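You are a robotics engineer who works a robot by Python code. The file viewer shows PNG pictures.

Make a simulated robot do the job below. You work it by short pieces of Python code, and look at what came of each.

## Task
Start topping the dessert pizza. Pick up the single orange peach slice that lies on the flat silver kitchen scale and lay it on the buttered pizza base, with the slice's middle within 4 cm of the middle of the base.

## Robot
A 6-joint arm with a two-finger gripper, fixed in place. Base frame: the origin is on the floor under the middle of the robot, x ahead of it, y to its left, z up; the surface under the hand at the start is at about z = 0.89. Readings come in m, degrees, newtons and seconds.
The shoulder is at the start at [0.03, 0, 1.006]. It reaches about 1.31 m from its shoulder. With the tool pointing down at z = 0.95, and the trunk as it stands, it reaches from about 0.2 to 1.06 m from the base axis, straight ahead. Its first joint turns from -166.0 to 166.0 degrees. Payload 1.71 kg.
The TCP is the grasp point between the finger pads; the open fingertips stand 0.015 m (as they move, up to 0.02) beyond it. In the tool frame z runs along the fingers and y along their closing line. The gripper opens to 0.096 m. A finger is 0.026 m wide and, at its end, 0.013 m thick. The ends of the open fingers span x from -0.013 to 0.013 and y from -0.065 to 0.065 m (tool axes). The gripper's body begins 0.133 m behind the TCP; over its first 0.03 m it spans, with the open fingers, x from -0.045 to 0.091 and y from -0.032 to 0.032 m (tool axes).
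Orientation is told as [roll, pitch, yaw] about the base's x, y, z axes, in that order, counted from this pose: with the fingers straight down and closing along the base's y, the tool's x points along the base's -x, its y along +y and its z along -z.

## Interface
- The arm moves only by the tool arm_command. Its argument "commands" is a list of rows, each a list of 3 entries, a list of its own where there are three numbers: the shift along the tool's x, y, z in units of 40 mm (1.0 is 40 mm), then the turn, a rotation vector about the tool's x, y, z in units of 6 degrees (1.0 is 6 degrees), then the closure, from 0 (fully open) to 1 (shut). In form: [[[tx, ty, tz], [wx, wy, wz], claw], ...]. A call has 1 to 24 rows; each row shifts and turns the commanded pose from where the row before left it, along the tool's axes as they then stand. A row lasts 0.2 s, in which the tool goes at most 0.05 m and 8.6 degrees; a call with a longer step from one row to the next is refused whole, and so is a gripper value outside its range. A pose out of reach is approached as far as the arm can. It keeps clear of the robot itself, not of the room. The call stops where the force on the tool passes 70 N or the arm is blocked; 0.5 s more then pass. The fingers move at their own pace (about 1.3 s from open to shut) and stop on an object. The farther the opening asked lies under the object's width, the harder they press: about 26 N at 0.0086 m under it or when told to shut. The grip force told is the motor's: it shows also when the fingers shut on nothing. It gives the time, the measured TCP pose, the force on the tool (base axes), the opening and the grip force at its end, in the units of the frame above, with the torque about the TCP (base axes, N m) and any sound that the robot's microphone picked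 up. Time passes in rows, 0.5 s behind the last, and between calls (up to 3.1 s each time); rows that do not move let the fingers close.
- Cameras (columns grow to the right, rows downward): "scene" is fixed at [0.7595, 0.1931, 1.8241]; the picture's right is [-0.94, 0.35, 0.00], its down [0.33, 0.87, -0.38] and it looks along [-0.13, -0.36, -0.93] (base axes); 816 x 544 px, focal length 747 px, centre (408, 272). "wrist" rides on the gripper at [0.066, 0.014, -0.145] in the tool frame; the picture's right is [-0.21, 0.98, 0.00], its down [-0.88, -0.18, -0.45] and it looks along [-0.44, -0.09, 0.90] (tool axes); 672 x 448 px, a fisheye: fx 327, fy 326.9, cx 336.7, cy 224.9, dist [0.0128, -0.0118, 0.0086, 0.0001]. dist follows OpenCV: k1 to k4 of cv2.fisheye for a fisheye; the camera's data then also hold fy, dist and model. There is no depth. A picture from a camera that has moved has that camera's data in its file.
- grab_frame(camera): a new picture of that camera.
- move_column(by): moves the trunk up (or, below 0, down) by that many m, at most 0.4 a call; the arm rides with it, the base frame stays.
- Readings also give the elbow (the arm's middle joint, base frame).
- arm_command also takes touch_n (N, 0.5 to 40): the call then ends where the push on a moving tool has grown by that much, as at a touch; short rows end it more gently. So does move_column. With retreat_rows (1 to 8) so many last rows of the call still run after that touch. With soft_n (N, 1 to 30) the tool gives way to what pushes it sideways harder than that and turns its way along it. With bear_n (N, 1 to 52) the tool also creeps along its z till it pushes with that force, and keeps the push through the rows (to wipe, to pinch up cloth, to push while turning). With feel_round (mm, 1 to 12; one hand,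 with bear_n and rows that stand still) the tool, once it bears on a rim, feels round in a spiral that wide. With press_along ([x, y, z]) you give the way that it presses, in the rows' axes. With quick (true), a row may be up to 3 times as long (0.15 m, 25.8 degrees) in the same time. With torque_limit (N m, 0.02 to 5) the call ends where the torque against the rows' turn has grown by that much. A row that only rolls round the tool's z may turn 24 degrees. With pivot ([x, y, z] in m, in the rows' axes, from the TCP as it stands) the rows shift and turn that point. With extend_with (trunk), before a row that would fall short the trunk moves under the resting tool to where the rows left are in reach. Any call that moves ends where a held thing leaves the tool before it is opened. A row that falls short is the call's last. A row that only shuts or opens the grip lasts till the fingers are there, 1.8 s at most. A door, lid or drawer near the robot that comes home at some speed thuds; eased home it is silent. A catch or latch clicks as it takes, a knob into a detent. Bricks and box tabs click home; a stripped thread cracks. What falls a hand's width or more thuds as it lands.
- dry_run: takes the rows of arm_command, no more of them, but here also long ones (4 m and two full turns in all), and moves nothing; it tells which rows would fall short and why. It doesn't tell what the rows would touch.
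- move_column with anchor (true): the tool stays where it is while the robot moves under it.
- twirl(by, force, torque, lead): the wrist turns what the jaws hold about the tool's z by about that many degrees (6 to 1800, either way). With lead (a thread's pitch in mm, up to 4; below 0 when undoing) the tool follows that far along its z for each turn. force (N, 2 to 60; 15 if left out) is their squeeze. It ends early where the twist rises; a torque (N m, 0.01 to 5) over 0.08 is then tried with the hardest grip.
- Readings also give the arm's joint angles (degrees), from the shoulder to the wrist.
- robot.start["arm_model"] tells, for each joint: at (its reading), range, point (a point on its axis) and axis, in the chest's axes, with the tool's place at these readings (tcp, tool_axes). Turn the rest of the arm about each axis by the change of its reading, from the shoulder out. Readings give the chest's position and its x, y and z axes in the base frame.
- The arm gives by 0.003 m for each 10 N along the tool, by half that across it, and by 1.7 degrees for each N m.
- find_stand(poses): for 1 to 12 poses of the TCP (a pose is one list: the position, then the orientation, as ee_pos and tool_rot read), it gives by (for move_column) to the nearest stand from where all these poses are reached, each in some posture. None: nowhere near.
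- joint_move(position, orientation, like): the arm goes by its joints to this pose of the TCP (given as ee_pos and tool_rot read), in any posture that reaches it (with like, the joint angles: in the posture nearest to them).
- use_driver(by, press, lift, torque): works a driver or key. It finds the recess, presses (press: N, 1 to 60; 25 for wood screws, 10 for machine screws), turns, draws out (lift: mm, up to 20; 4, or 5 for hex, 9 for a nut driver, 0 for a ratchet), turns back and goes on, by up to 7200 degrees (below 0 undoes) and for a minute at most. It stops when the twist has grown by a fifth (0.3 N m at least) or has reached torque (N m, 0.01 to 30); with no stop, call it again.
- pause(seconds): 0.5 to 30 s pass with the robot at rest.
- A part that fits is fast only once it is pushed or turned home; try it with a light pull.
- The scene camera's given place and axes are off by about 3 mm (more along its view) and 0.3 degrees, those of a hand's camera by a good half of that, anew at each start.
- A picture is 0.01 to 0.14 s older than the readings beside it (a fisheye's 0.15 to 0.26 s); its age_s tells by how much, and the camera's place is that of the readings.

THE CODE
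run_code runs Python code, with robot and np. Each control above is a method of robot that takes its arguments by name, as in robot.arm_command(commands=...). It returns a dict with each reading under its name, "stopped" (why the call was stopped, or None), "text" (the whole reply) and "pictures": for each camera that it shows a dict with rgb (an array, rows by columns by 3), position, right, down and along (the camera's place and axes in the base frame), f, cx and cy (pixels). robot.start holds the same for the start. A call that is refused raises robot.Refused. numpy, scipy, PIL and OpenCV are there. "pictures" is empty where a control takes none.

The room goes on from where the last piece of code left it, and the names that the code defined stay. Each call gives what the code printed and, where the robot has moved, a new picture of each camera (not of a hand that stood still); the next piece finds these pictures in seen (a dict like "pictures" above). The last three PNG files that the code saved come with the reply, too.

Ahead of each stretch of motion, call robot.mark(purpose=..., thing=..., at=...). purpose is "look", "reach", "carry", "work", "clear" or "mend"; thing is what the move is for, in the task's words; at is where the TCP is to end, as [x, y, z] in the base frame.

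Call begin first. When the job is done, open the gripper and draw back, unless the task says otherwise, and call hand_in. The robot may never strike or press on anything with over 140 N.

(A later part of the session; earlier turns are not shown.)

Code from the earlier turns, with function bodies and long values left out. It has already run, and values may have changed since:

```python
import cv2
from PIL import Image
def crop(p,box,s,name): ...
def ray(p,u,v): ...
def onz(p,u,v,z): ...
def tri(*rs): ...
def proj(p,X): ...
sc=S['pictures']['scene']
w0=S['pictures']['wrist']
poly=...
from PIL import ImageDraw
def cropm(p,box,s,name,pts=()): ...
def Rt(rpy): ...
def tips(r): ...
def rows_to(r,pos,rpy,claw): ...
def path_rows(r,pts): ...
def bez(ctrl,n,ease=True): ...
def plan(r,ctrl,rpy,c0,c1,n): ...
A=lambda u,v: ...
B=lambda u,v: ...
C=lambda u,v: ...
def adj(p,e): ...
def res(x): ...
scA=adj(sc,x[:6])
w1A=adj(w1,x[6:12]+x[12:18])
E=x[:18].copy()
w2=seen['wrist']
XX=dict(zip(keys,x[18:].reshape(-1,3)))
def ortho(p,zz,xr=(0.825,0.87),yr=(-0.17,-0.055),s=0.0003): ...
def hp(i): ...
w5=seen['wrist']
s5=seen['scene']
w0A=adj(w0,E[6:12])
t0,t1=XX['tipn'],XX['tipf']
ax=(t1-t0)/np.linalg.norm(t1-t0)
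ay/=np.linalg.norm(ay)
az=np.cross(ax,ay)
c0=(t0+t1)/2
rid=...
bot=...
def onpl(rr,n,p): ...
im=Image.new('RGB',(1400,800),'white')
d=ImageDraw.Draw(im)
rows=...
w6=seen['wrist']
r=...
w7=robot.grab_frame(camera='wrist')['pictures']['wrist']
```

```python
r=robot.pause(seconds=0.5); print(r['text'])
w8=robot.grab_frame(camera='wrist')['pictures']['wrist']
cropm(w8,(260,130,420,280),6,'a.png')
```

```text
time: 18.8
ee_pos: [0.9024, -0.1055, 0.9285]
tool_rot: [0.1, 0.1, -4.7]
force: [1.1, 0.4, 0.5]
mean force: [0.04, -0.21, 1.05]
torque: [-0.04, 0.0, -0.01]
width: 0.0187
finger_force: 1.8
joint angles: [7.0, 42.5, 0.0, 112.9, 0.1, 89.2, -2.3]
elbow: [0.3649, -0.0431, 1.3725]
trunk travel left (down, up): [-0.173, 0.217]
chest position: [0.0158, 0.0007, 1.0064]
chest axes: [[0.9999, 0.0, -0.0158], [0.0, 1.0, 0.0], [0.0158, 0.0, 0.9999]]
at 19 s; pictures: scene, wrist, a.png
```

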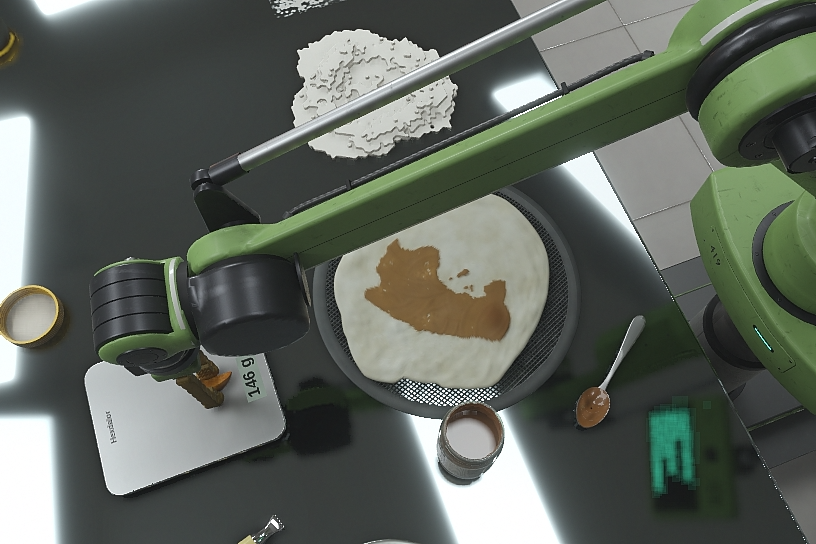

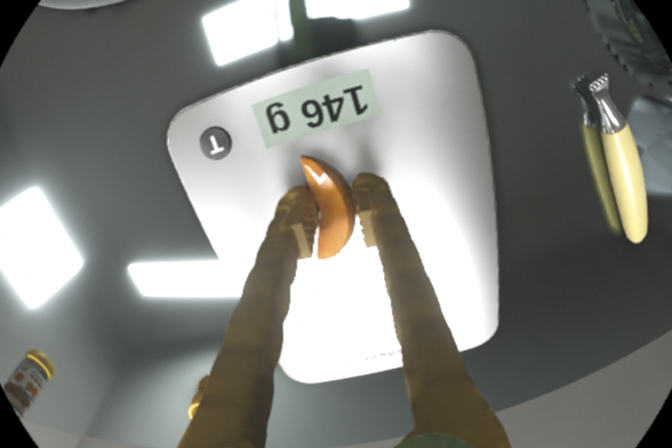

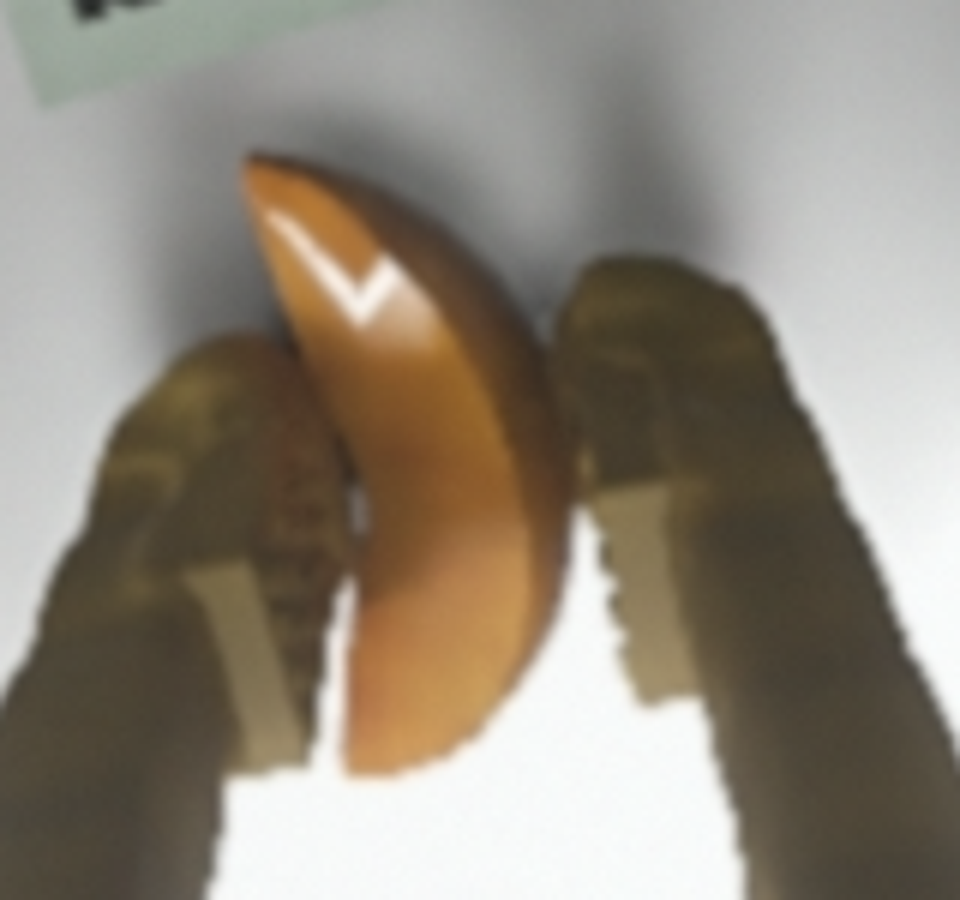

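```python
CL=0.853
r=robot.arm_command(commands=[[[0,0,0],[0,0,0],CL]]); print(r['text'])
w9=robot.grab_frame(camera='wrist')['pictures']['wrist']; cropm(w9,(260,130,420,280),6,'a.png')
if not r['stopped'] and r['finger_force']>3 and r['width']>0.016:
    robot.mark(purpose='carry',thing='peach slice',at=[0.9015,-0.1055,0.953])
    r=robot.arm_command(commands=[[[a/40,0,-d/40],[0,0,0],CL] for a,d in ((0,1),(0,2),(0,4),(0,6),(0,7),(1,5))]); print(r['text'])
    w10=robot.grab_frame(camera='wrist')['pictures']['wrist']; cropm(w10,(260,130,420,280),6,'b.png')
```

```text
time: 19.2
ee_pos: [0.9015, -0.1052, 0.9278]
tool_rot: [0.1, 0.2, -4.7]
force: [-0.4, 0.5, 1.9]
mean force: [0.02, 0.03, 1.16]
torque: [0.02, -0.02, -0.05]
width: 0.0171
finger_force: 7.6
joint angles: [7.0, 42.5, 0.0, 113.0, 0.1, 89.3, -2.3]
elbow: [0.3649, -0.0431, 1.3725]
joints allow a turn about the tool's z of: [170.0, -170.0]
trunk travel left (down, up): [-0.173, 0.217]
chest position: [0.0158, 0.0007, 1.0064]
chest axes: [[0.9999, 0.0, -0.0158], [0.0, 1.0, 0.0], [0.0158, 0.0, 0.9999]]
time: 20.9
ee_pos: [0.9005, -0.1047, 0.9529]
tool_rot: [0.1, 0.2, -4.7]
force: [0.1, -1.0, -0.1]
torque: [-0.02, 0.01, -0.01]
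width: 0.0173
finger_force: 0.0
joint angles: [7.0, 41.1, 0.0, 110.7, 0.1, 89.3, -2.3]
elbow: [0.3584, -0.0389, 1.3824]
joints allow a turn about the tool's z of: [170.0, -170.0]
trunk travel left (down, up): [-0.173, 0.217]
chest position: [0.0159, 0.0007, 1.0064]
chest axes: [[0.9999, 0.0, -0.0159], [0.0, 1.0, 0.0], [0.0159, 0.0, 0.9999]]
at 21 s; pictures: scene, wrist, a.png, b.png
```

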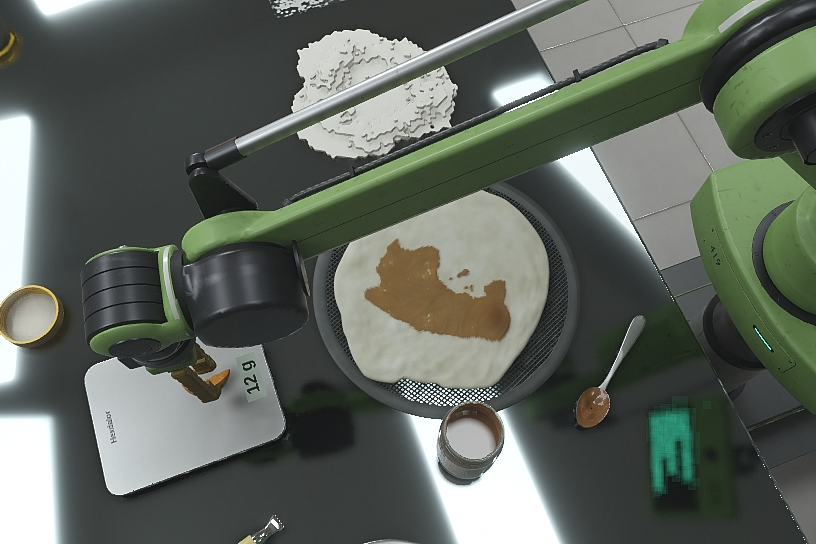

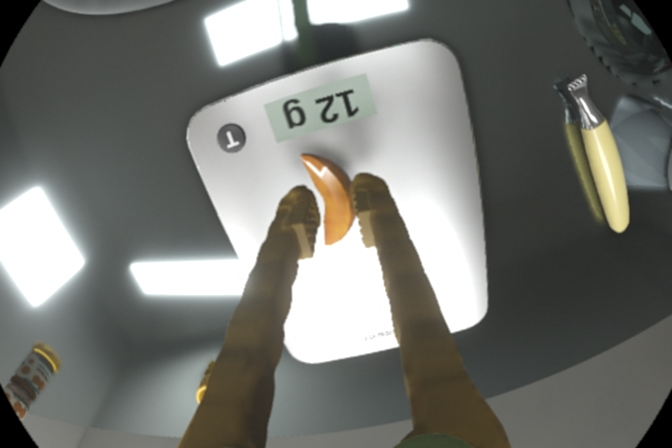

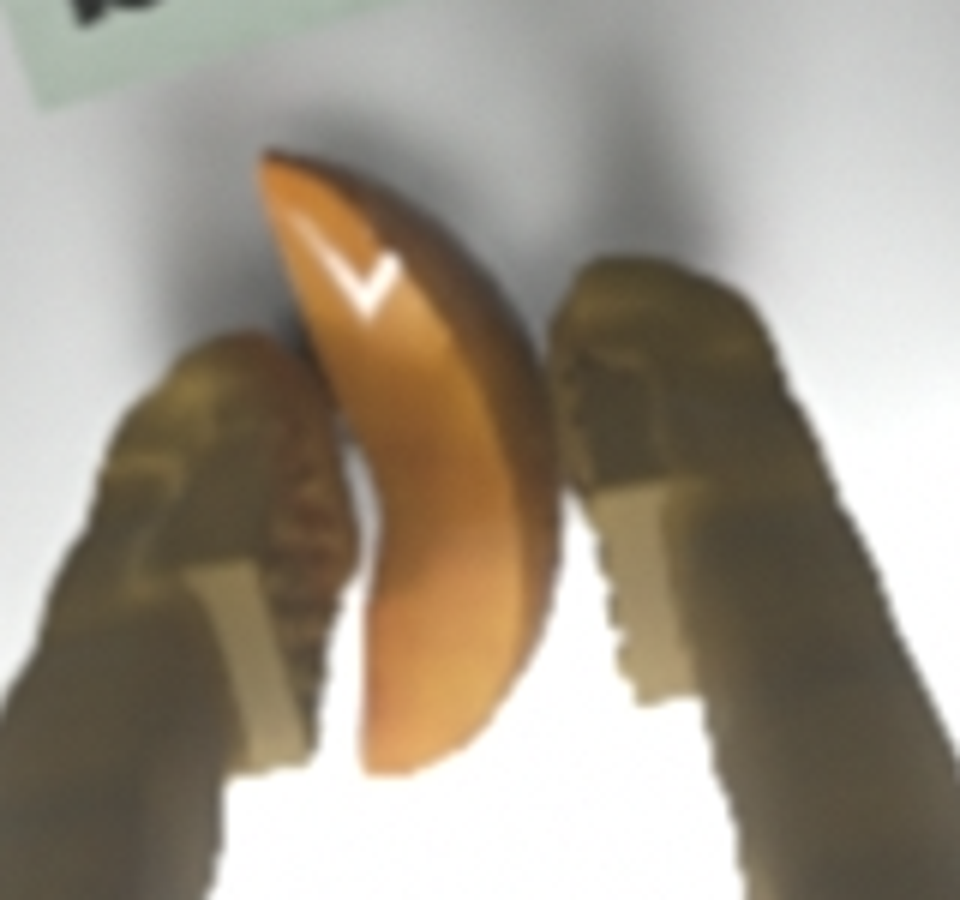

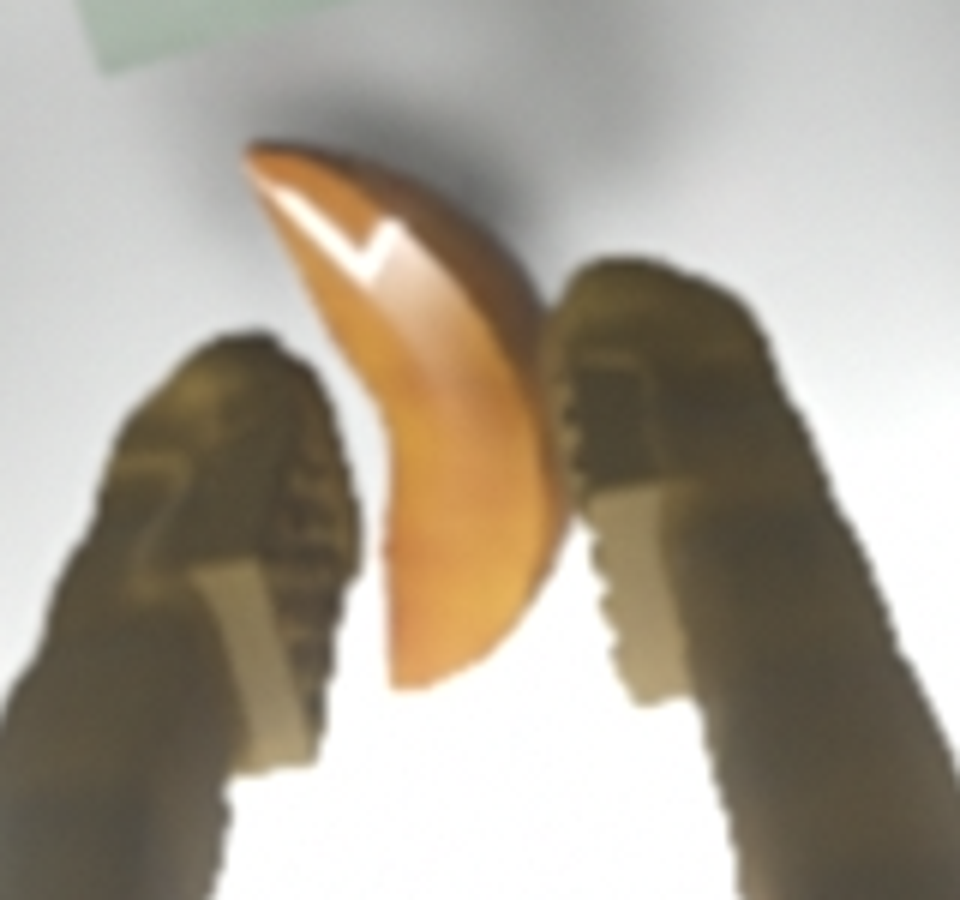

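```python
r=robot.pause(seconds=0.5); print(r['text'])
w11=robot.grab_frame(camera='wrist')['pictures']['wrist']
cropm(w11,(260,130,420,280),6,'a.png')
s11=robot.grab_frame(camera='scene')['pictures']['scene']; cropm(s11,(160,330,280,440),8,'b.png')
Image.fromarray(np.hstack([ortho(p,0.9105,(0.86,0.95),(-0.14,-0.07),0.0002) for p in (w2,w8,w9,w11)])).save('c.png')
```

```text
time: 21.4
ee_pos: [0.9004, -0.1046, 0.9529]
tool_rot: [0.1, 0.2, -4.7]
force: [-0.4, 0.2, -0.1]
mean force: [0.03, 0.07, -0.2]
torque: [0.02, -0.01, -0.03]
width: 0.0137
finger_force: 0.0
joint angles: [7.0, 41.1, 0.0, 110.7, 0.1, 89.3, -2.3]
elbow: [0.3584, -0.0389, 1.3824]
trunk travel left (down, up): [-0.173, 0.217]
chest position: [0.0159, 0.0007, 1.0064]
chest axes: [[0.9999, 0.0, -0.0159], [0.0, 1.0, 0.0], [0.0159, 0.0, 0.9999]]
at 21 s; pictures: scene, wrist, a.png, b.png, c.png
```

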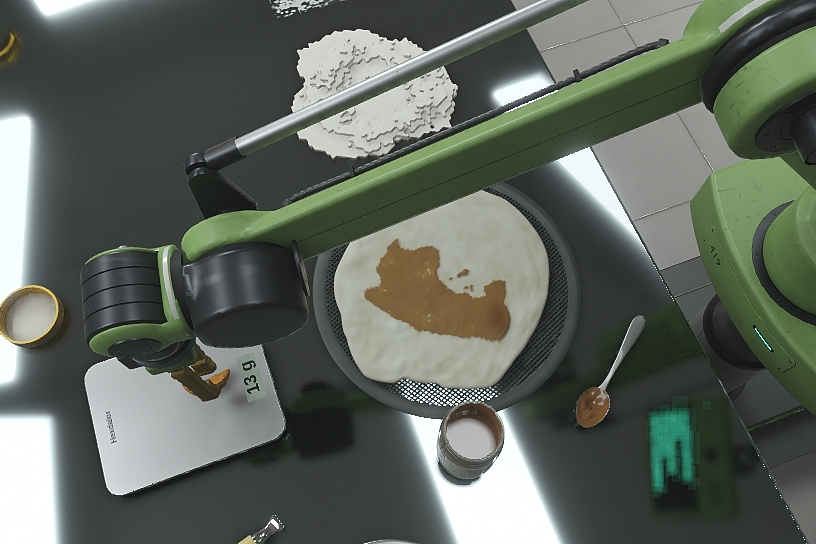

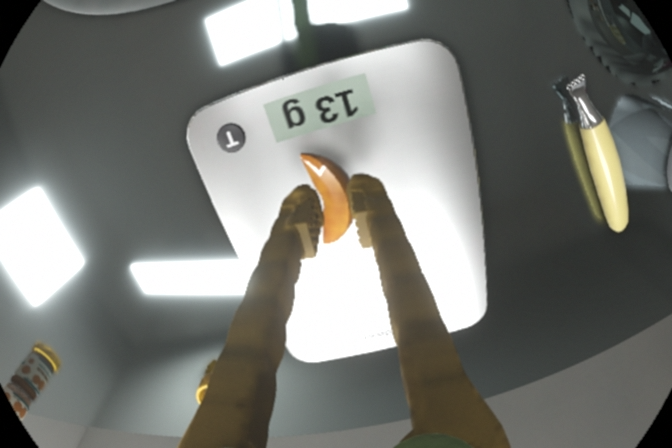

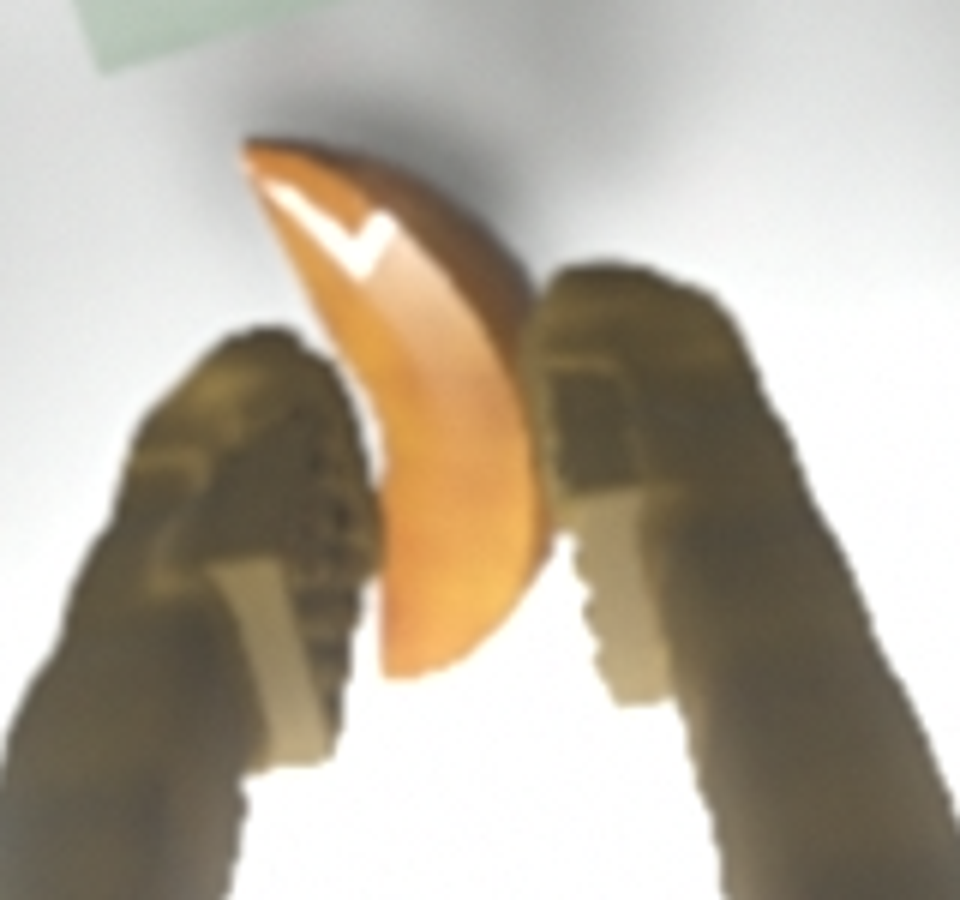

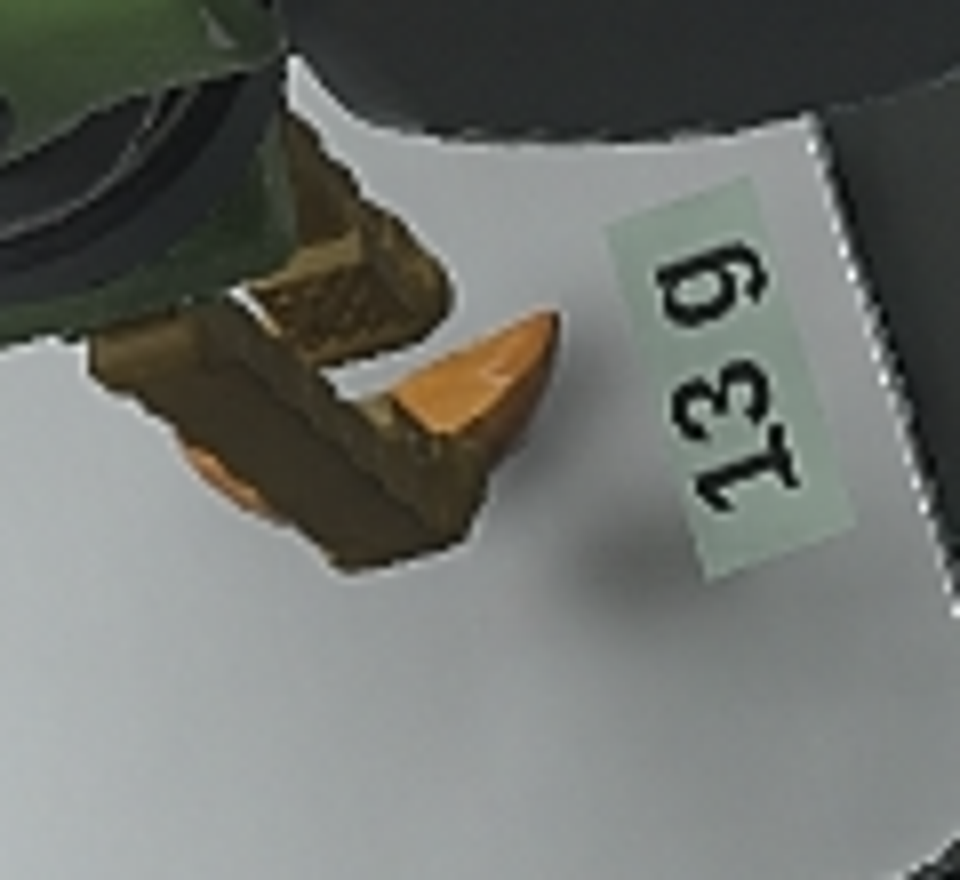

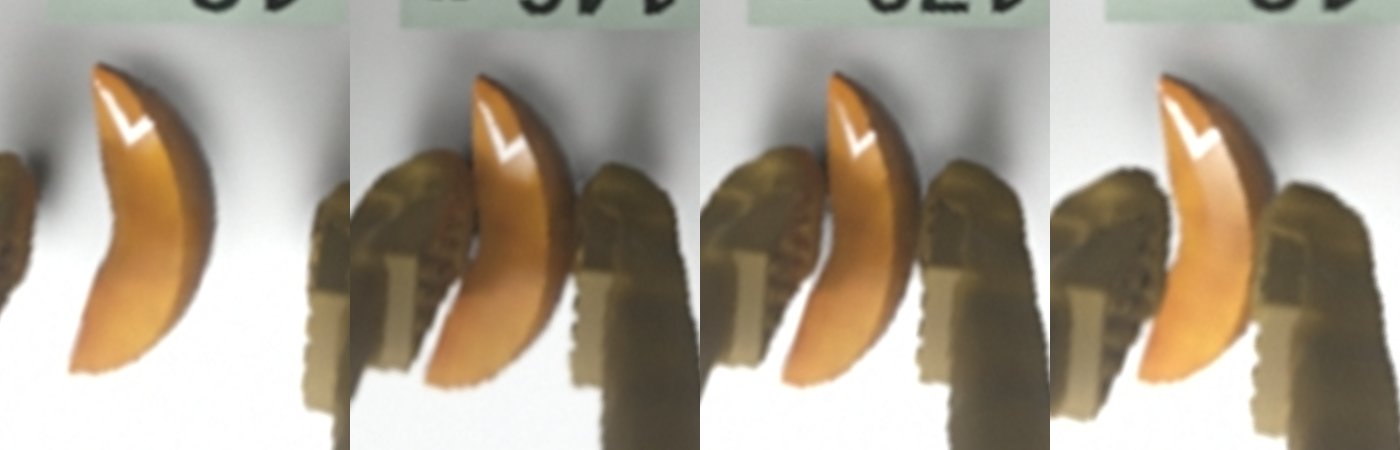

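```python
def toolcam(p):
    q=dict(p); M=Rt([0.1,0,0]).T
    q.update(position=np.array([0.066,0.014,-0.145]),right=M@w0['right'],down=M@w0['down'],along=M@w0['along']); return q
tc=toolcam(w11)
f=lambda pts,zz:[(onz(tc,260+u/6,130+v/6,zz-h)*1000).round(1)[:2].tolist() for u,v,h in pts]
print('w6 ',f([(185,178,.0015),(345,778,.0015),(345,510,.0045),(562,470,.002)],0.0185))
print('w8 ',f([(245,160,.0015),(345,772,.0015),(366,505,.0045),(582,470,.002)],0.0185))
print('w11',f([(243,146,.0015),(385,678,.0015),(384,440,.0045),(530,410,.015)],0.0185+0.0246))
print('fingers w6',f([(195,385,.006),(262,585,.006),(652,320,.006),(690,490,.006)],0.0185))
for p in (w6,w8,w11):
    a=hp(ortho(scA,0.9145,(0.86,0.95),(-0.19,-0.04)))
    print(p['position'])
```

```text
w6  [[28.8, -18.0], [-32.4, -18.4], [-3.1, -11.2], [-4.4, 8.4]]
w8  [[29.2, -12.6], [-31.8, -18.2], [-3.0, -9.3], [-4.7, 10.1]]
w11 [[25.1, -16.4], [-35.7, -16.0], [-7.0, -9.4], [-2.7, 6.1]]
fingers w6 [[11.8, -21.0], [-8.2, -20.0], [9.5, 18.6], [-6.8, 19.2]]
[ 0.8385 -0.0846  1.0726]
[ 0.8405 -0.0851  1.0739]
[ 0.8376 -0.0844  1.0972]
at 21 s; pictures: none, as the robot has not moved
```

```python
robot.mark(purpose='mend',thing='peach slice',at=[0.9063,-0.105,0.9285])
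rows=[[[a/40,0,d/40],[0,0,0],0.62] for a,d in ((-1,0.5),(-2,1.5),(-2,4),(-1,4.5),(0,4.5),(0,4),(0,2.5),(0,1.5),(0,1),(0,0.8))]
r=robot.arm_command(commands=rows,touch_n=2); print(r['text'])
CL=0.86
if r['ee_pos'][2]<0.9305:
    r=robot.arm_command(commands=[[[0,0,0],[0,0,0],CL]]); print(r['text'])
w12=robot.grab_frame(camera='wrist')['pictures']['wrist']; cropm(w12,(260,130,420,280),6,'a.png')
```

```text
time: 23.6
ee_pos: [0.9079, -0.1047, 0.926]
tool_rot: [0.0, 0.3, -4.8]
force: [0.2, -0.7, 0.2]
torque: [-0.03, -0.03, 0.02]
width: 0.0368
finger_force: 0.1
joint angles: [7.0, 43.0, 0.0, 112.5, 0.1, 89.4, -2.3]
elbow: [0.3675, -0.0395, 1.3717]
joints allow a turn about the tool's z of: [170.0, -170.0]
trunk travel left (down, up): [-0.173, 0.217]
chest position: [0.0158, 0.0007, 1.0064]
chest axes: [[0.9999, 0.0, -0.0158], [0.0, 1.0, 0.0], [0.0158, 0.0, 0.9999]]
time: 25.0
ee_pos: [0.9082, -0.1045, 0.9265]
tool_rot: [0.0, 0.4, -4.7]
force: [-1.1, -0.4, 2.1]
mean force: [0.06, -0.22, 0.9]
torque: [0.0, 0.02, 0.03]
width: 0.0165
finger_force: 6.0
joint angles: [7.0, 43.1, 0.0, 112.4, 0.1, 89.5, -2.2]
elbow: [0.369, -0.0391, 1.3703]
joints allow a turn about the tool's z of: [170.0, -170.0]
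trunk travel left (down, up): [-0.173, 0.217]
chest position: [0.0158, 0.0007, 1.0064]
chest axes: [[0.9999, 0.0, -0.0158], [0.0, 1.0, 0.0], [0.0158, 0.0, 0.9999]]
at 25 s; pictures: scene, wrist, a.png
```

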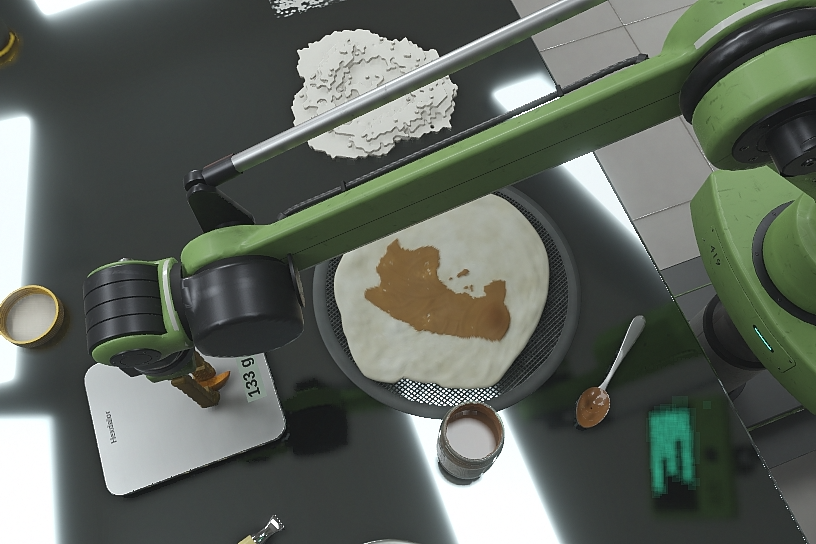

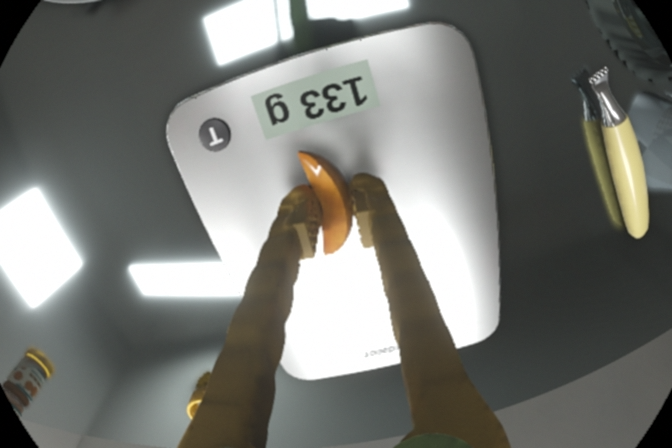

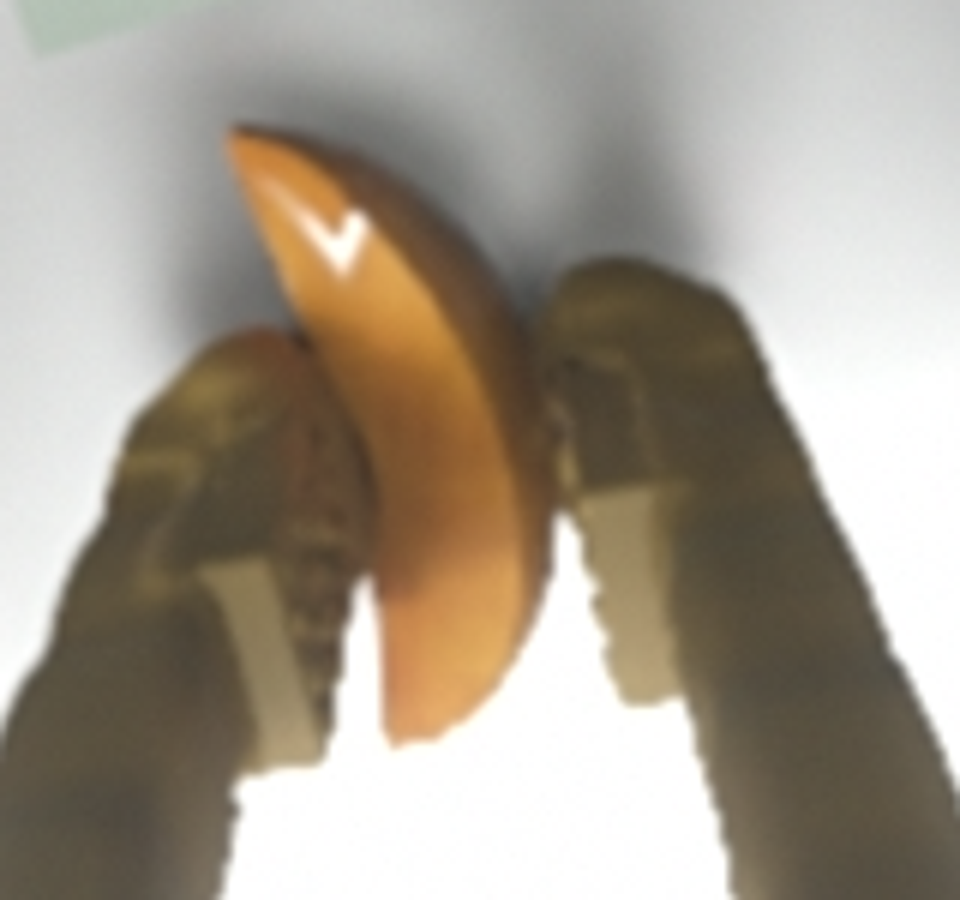

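```python
robot.mark(purpose='carry',thing='peach slice',at=[0.906,-0.105,0.952])
r=robot.arm_command(commands=[[[a/40,0,-d/40],[0,0,0],CL] for a,d in ((0,1),(0,2),(0,4),(0,6),(0,6),(1,4),(1,2))]); print(r['text'])
w13=robot.grab_frame(camera='wrist')['pictures']['wrist']; cropm(w13,(260,130,420,280),6,'b.png')
```

```text
time: 26.8
ee_pos: [0.9055, -0.1044, 0.953]
tool_rot: [0.0, 0.4, -4.7]
force: [0.2, 0.7, -0.4]
torque: [-0.02, -0.05, 0.0]
width: 0.0165
finger_force: 6.2
joint angles: [7.0, 41.8, 0.0, 110.2, 0.1, 89.5, -2.2]
elbow: [0.3584, -0.0413, 1.3774]
joints allow a turn about the tool's z of: [170.0, -170.0]
trunk travel left (down, up): [-0.173, 0.217]
chest position: [0.0158, 0.0006, 1.0064]
chest axes: [[0.9999, 0.0, -0.0158], [0.0, 1.0, 0.0], [0.0158, 0.0, 0.9999]]
at 27 s; pictures: scene, wrist, b.png
```

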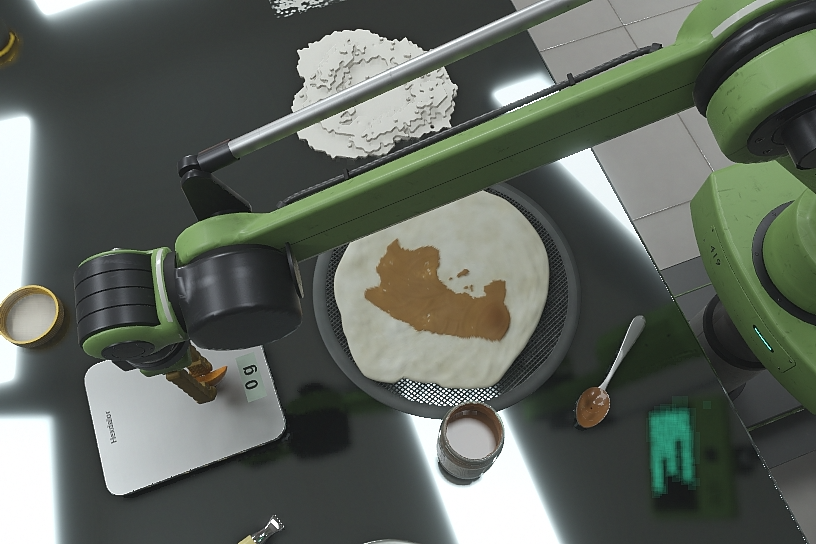

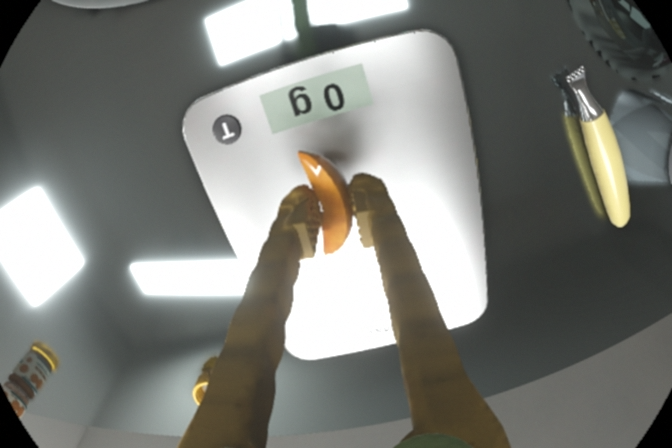

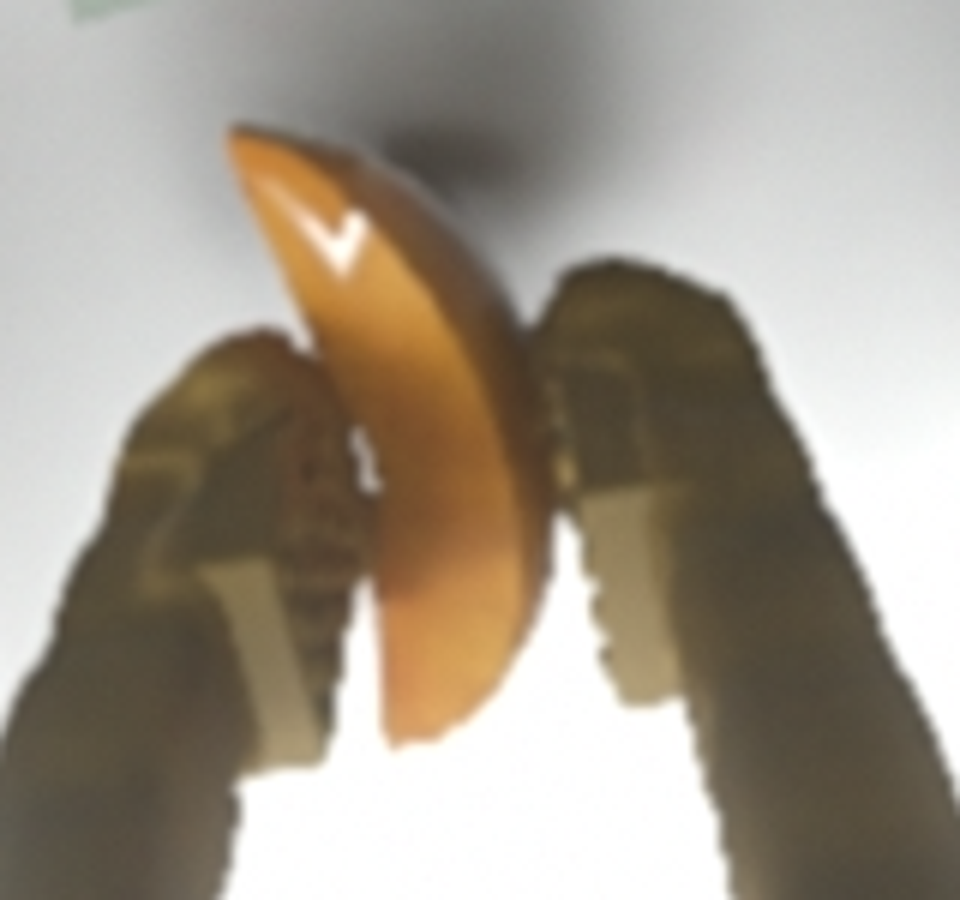

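```python
goal=[0.583,-0.132,0.934]
rows=plan(r,[[0.84,-0.11,0.975],[0.60,-0.131,0.975],goal],r['tool_rot'],CL,CL,18)
robot.mark(purpose='carry',thing='peach slice',at=goal)
r=robot.arm_command(commands=rows); print(r['text'])
```

```text
max step 0.02885667777248674
time: 30.6
ee_pos: [0.5823, -0.1325, 0.9318]
tool_rot: [-0.1, 0.3, -4.8]
force: [0.5, 0.8, -0.8]
torque: [0.0, -0.02, 0.02]
width: 0.0165
finger_force: 6.6
joint angles: [13.9, 12.0, 0.0, 130.9, 0.1, 89.5, -9.1]
elbow: [0.1299, -0.0241, 1.4931]
joints allow a turn about the tool's z of: [180.0, -160.0]
trunk travel left (down, up): [-0.173, 0.217]
chest position: [0.0157, 0.0007, 1.0064]
chest axes: [[0.9999, 0.0, -0.0157], [0.0, 1.0, 0.0], [0.0157, 0.0, 0.9999]]
at 31 s; pictures: scene, wrist
```

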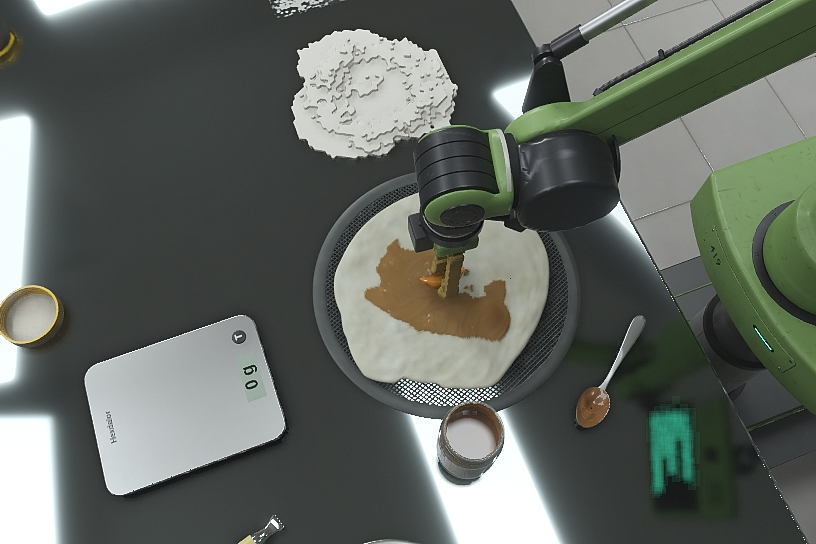

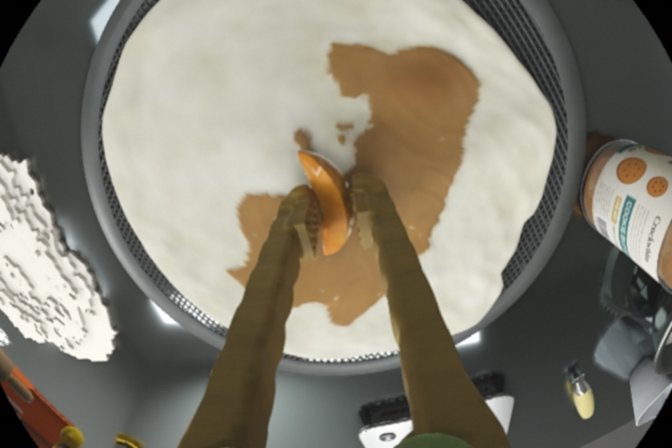

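```python
robot.mark(purpose='carry',thing='peach slice',at=[0.588,-0.129,0.917])
rows=[[[a/40,b/40,d/40],[0,0,0],CL] for a,b,d in ((-2,1.5,2.5),(-2,1.5,3.5),(-1,1,3),(0,0,2))]+[[[0,0,1/40],[0,0,0],CL]]*12
r=robot.arm_command(commands=rows,touch_n=1.5); print(r['text'])
w14=robot.grab_frame(camera='wrist')['pictures']['wrist']; cropm(w14,(260,130,420,280),6,'b.png')
```

```text
time: 32.5
ee_pos: [0.588, -0.1287, 0.9202]
tool_rot: [0.0, 0.4, -4.8]
force: [-0.4, -0.6, 1.6]
torque: [-0.05, 0.01, -0.01]
width: 0.0165
finger_force: 6.5
joint angles: [13.3, 13.4, 0.0, 132.4, 0.1, 89.5, -8.5]
elbow: [0.1416, -0.0257, 1.493]
joints allow a turn about the tool's z of: [180.0, -160.0]
trunk travel left (down, up): [-0.173, 0.217]
chest position: [0.0156, 0.0006, 1.0064]
chest axes: [[0.9999, 0.0, -0.0156], [0.0, 1.0, 0.0], [0.0156, 0.0, 0.9999]]
stopped in row 7: the force on the tool changed by as much as was asked; the commanded pose now lies on the row's line, as far along as the tool got
at 33 s; pictures: scene, wrist, b.png
```

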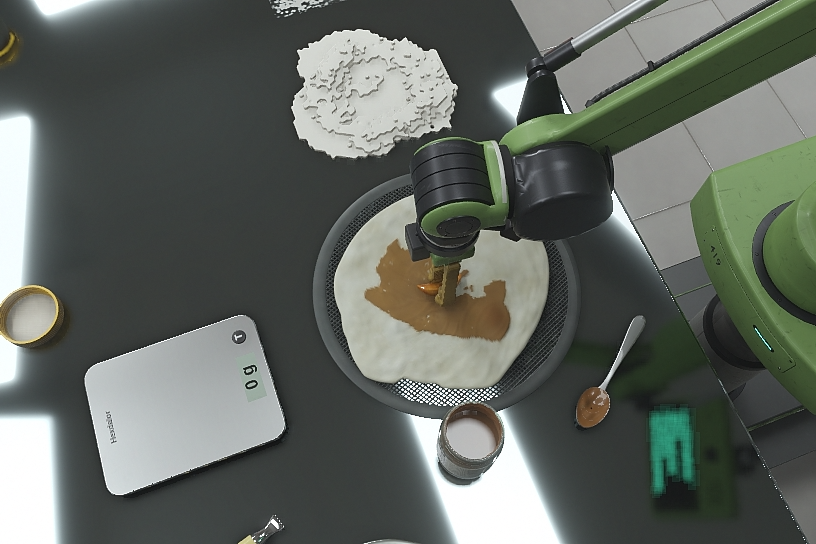

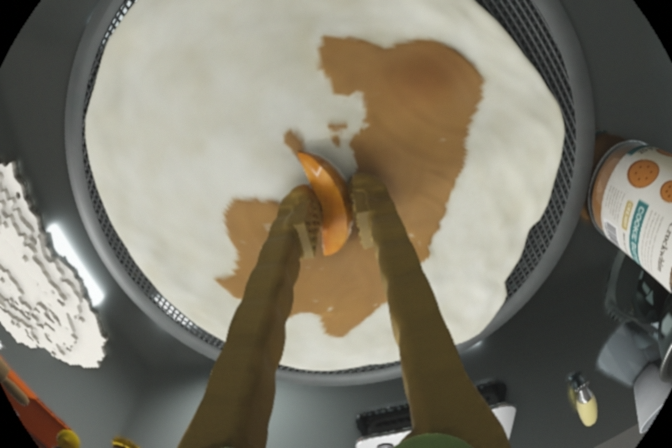

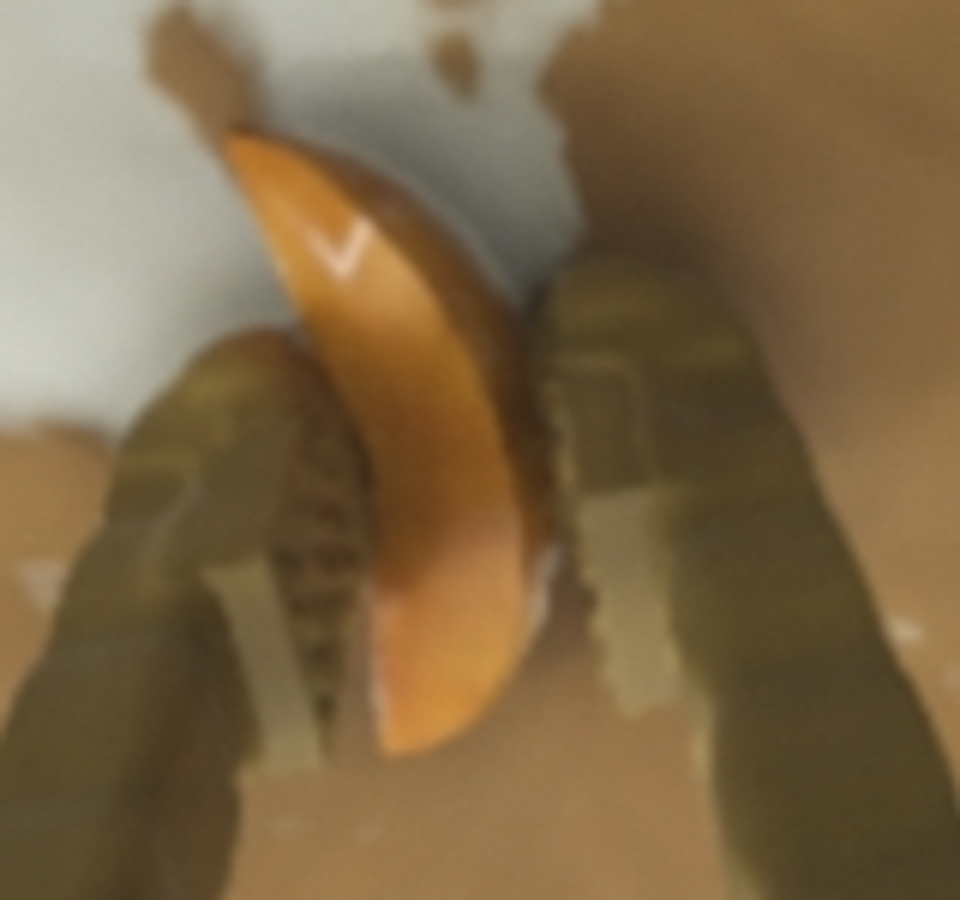

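```python
goal=[0.53,-0.125,1.06]
robot.mark(purpose='clear',thing='peach slice',at=goal)
r=robot.arm_command(commands=[[[0,0,-1/40],[0,0,0],0.65],[[0,0,0],[0,0,0],0.6]]); print(r['text'])
if r['width']>0.03:
    rows=plan(r,[[0.588,-0.1287,1.0],[0.57,-0.128,1.04],goal],r['tool_rot'],0.6,0,10)
    r=robot.arm_command(commands=rows); print(r['text'])
```

```text
time: 33.5
ee_pos: [0.5881, -0.1287, 0.9204]
tool_rot: [-0.2, 0.0, -4.8]
force: [0.0, -0.1, -0.1]
torque: [-0.02, -0.02, 0.01]
width: 0.0386
finger_force: 0.0
joint angles: [13.3, 13.2, 0.0, 132.3, 0.0, 89.1, -8.6]
elbow: [0.1436, -0.0265, 1.4899]
joints allow a turn about the tool's z of: [180.0, -160.0]
trunk travel left (down, up): [-0.173, 0.217]
chest position: [0.0157, 0.0007, 1.0064]
chest axes: [[0.9999, 0.0, -0.0157], [0.0, 1.0, 0.0], [0.0157, 0.0, 0.9999]]
max step 0.024715668368094024
time: 35.8
ee_pos: [0.5303, -0.1264, 1.0618]
tool_rot: [0.1, 0.1, -4.6]
force: [-0.5, -0.3, 0.5]
torque: [-0.03, 0.01, 0.03]
width: 0.0945
finger_force: 0.1
joint angles: [14.7, -2.9, 0.0, 113.4, 0.3, 89.3, -10.0]
elbow: [0.007, 0.0046, 1.5031]
joints allow a turn about the tool's z of: [180.0, -160.0]
trunk travel left (down, up): [-0.173, 0.217]
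chest position: [0.0154, 0.0007, 1.0064]
chest axes: [[0.9999, 0.0, -0.0154], [0.0, 1.0, 0.0], [0.0154, 0.0, 0.9999]]
at 36 s; pictures: scene, wrist
```

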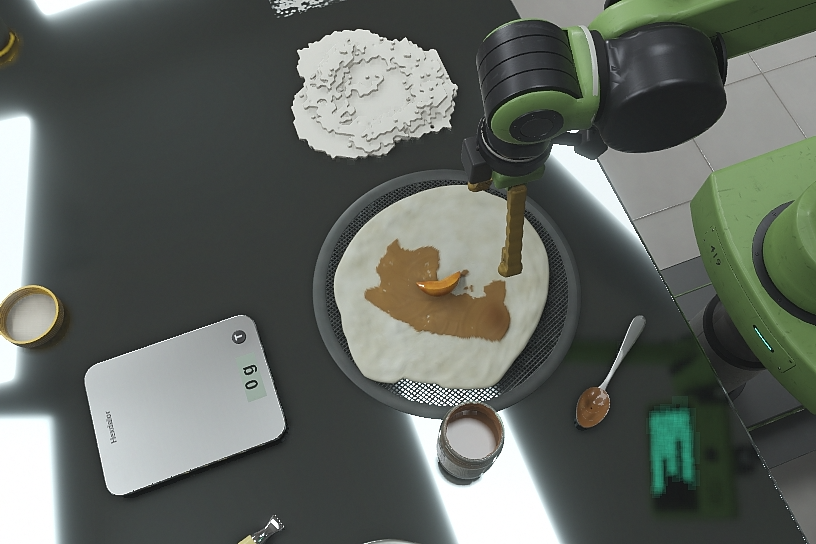

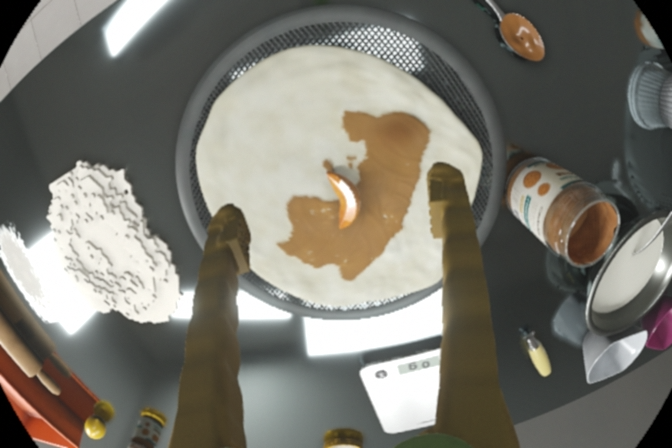

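```python
sf=seen['scene']
P=np.array([onz(scA,u,v,0.903)[:2] for u,v in poly],np.float32); M=cv2.moments(P); c=np.array([M['m10'],M['m01']])/M['m00']
p=onz(scA,441,286,0.91); print(c,p,np.linalg.norm(p[:2]-c))
cropm(adj(sf,E[:6]),(390,245,500,330),8,'a.png',[[*c,0.904]])
Image.fromarray(np.clip(np.abs(sf['rgb'].astype(int)-sc['rgb'])*3,0,255).astype('u1')).save('b.png')
```

```text
[ 0.5818375  -0.13312345] [ 0.5876799  -0.12816219  0.91      ] 0.007664716460762776
at 36 s; pictures: a.png, b.png
```

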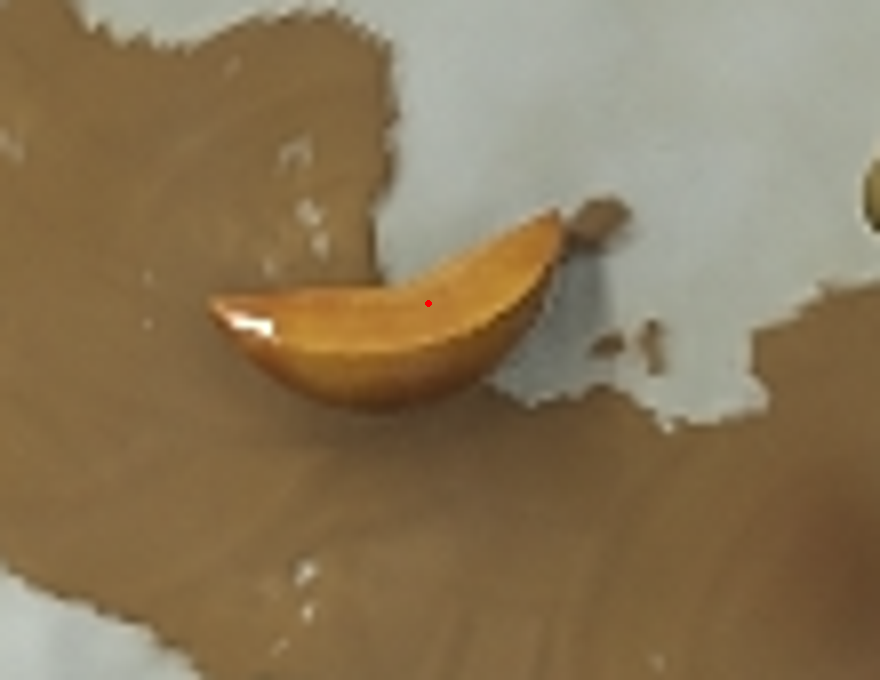

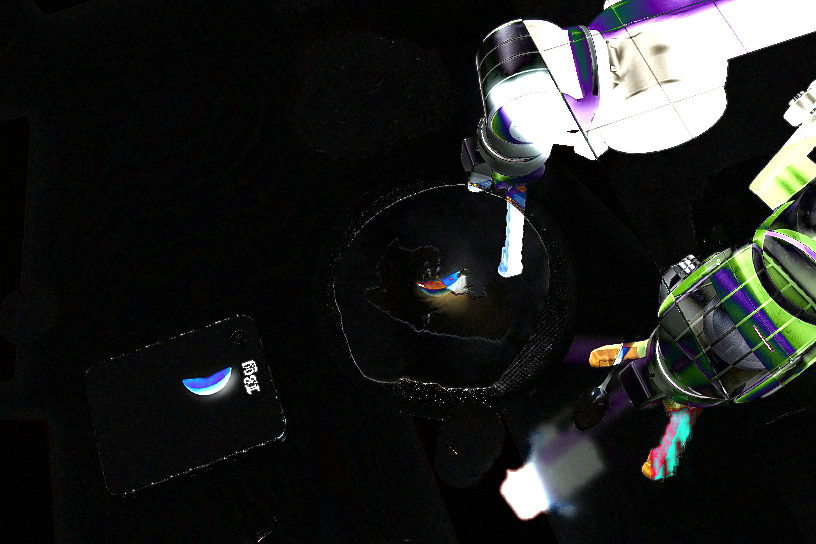

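Request:
hand_in()

```text
Handed in.
```

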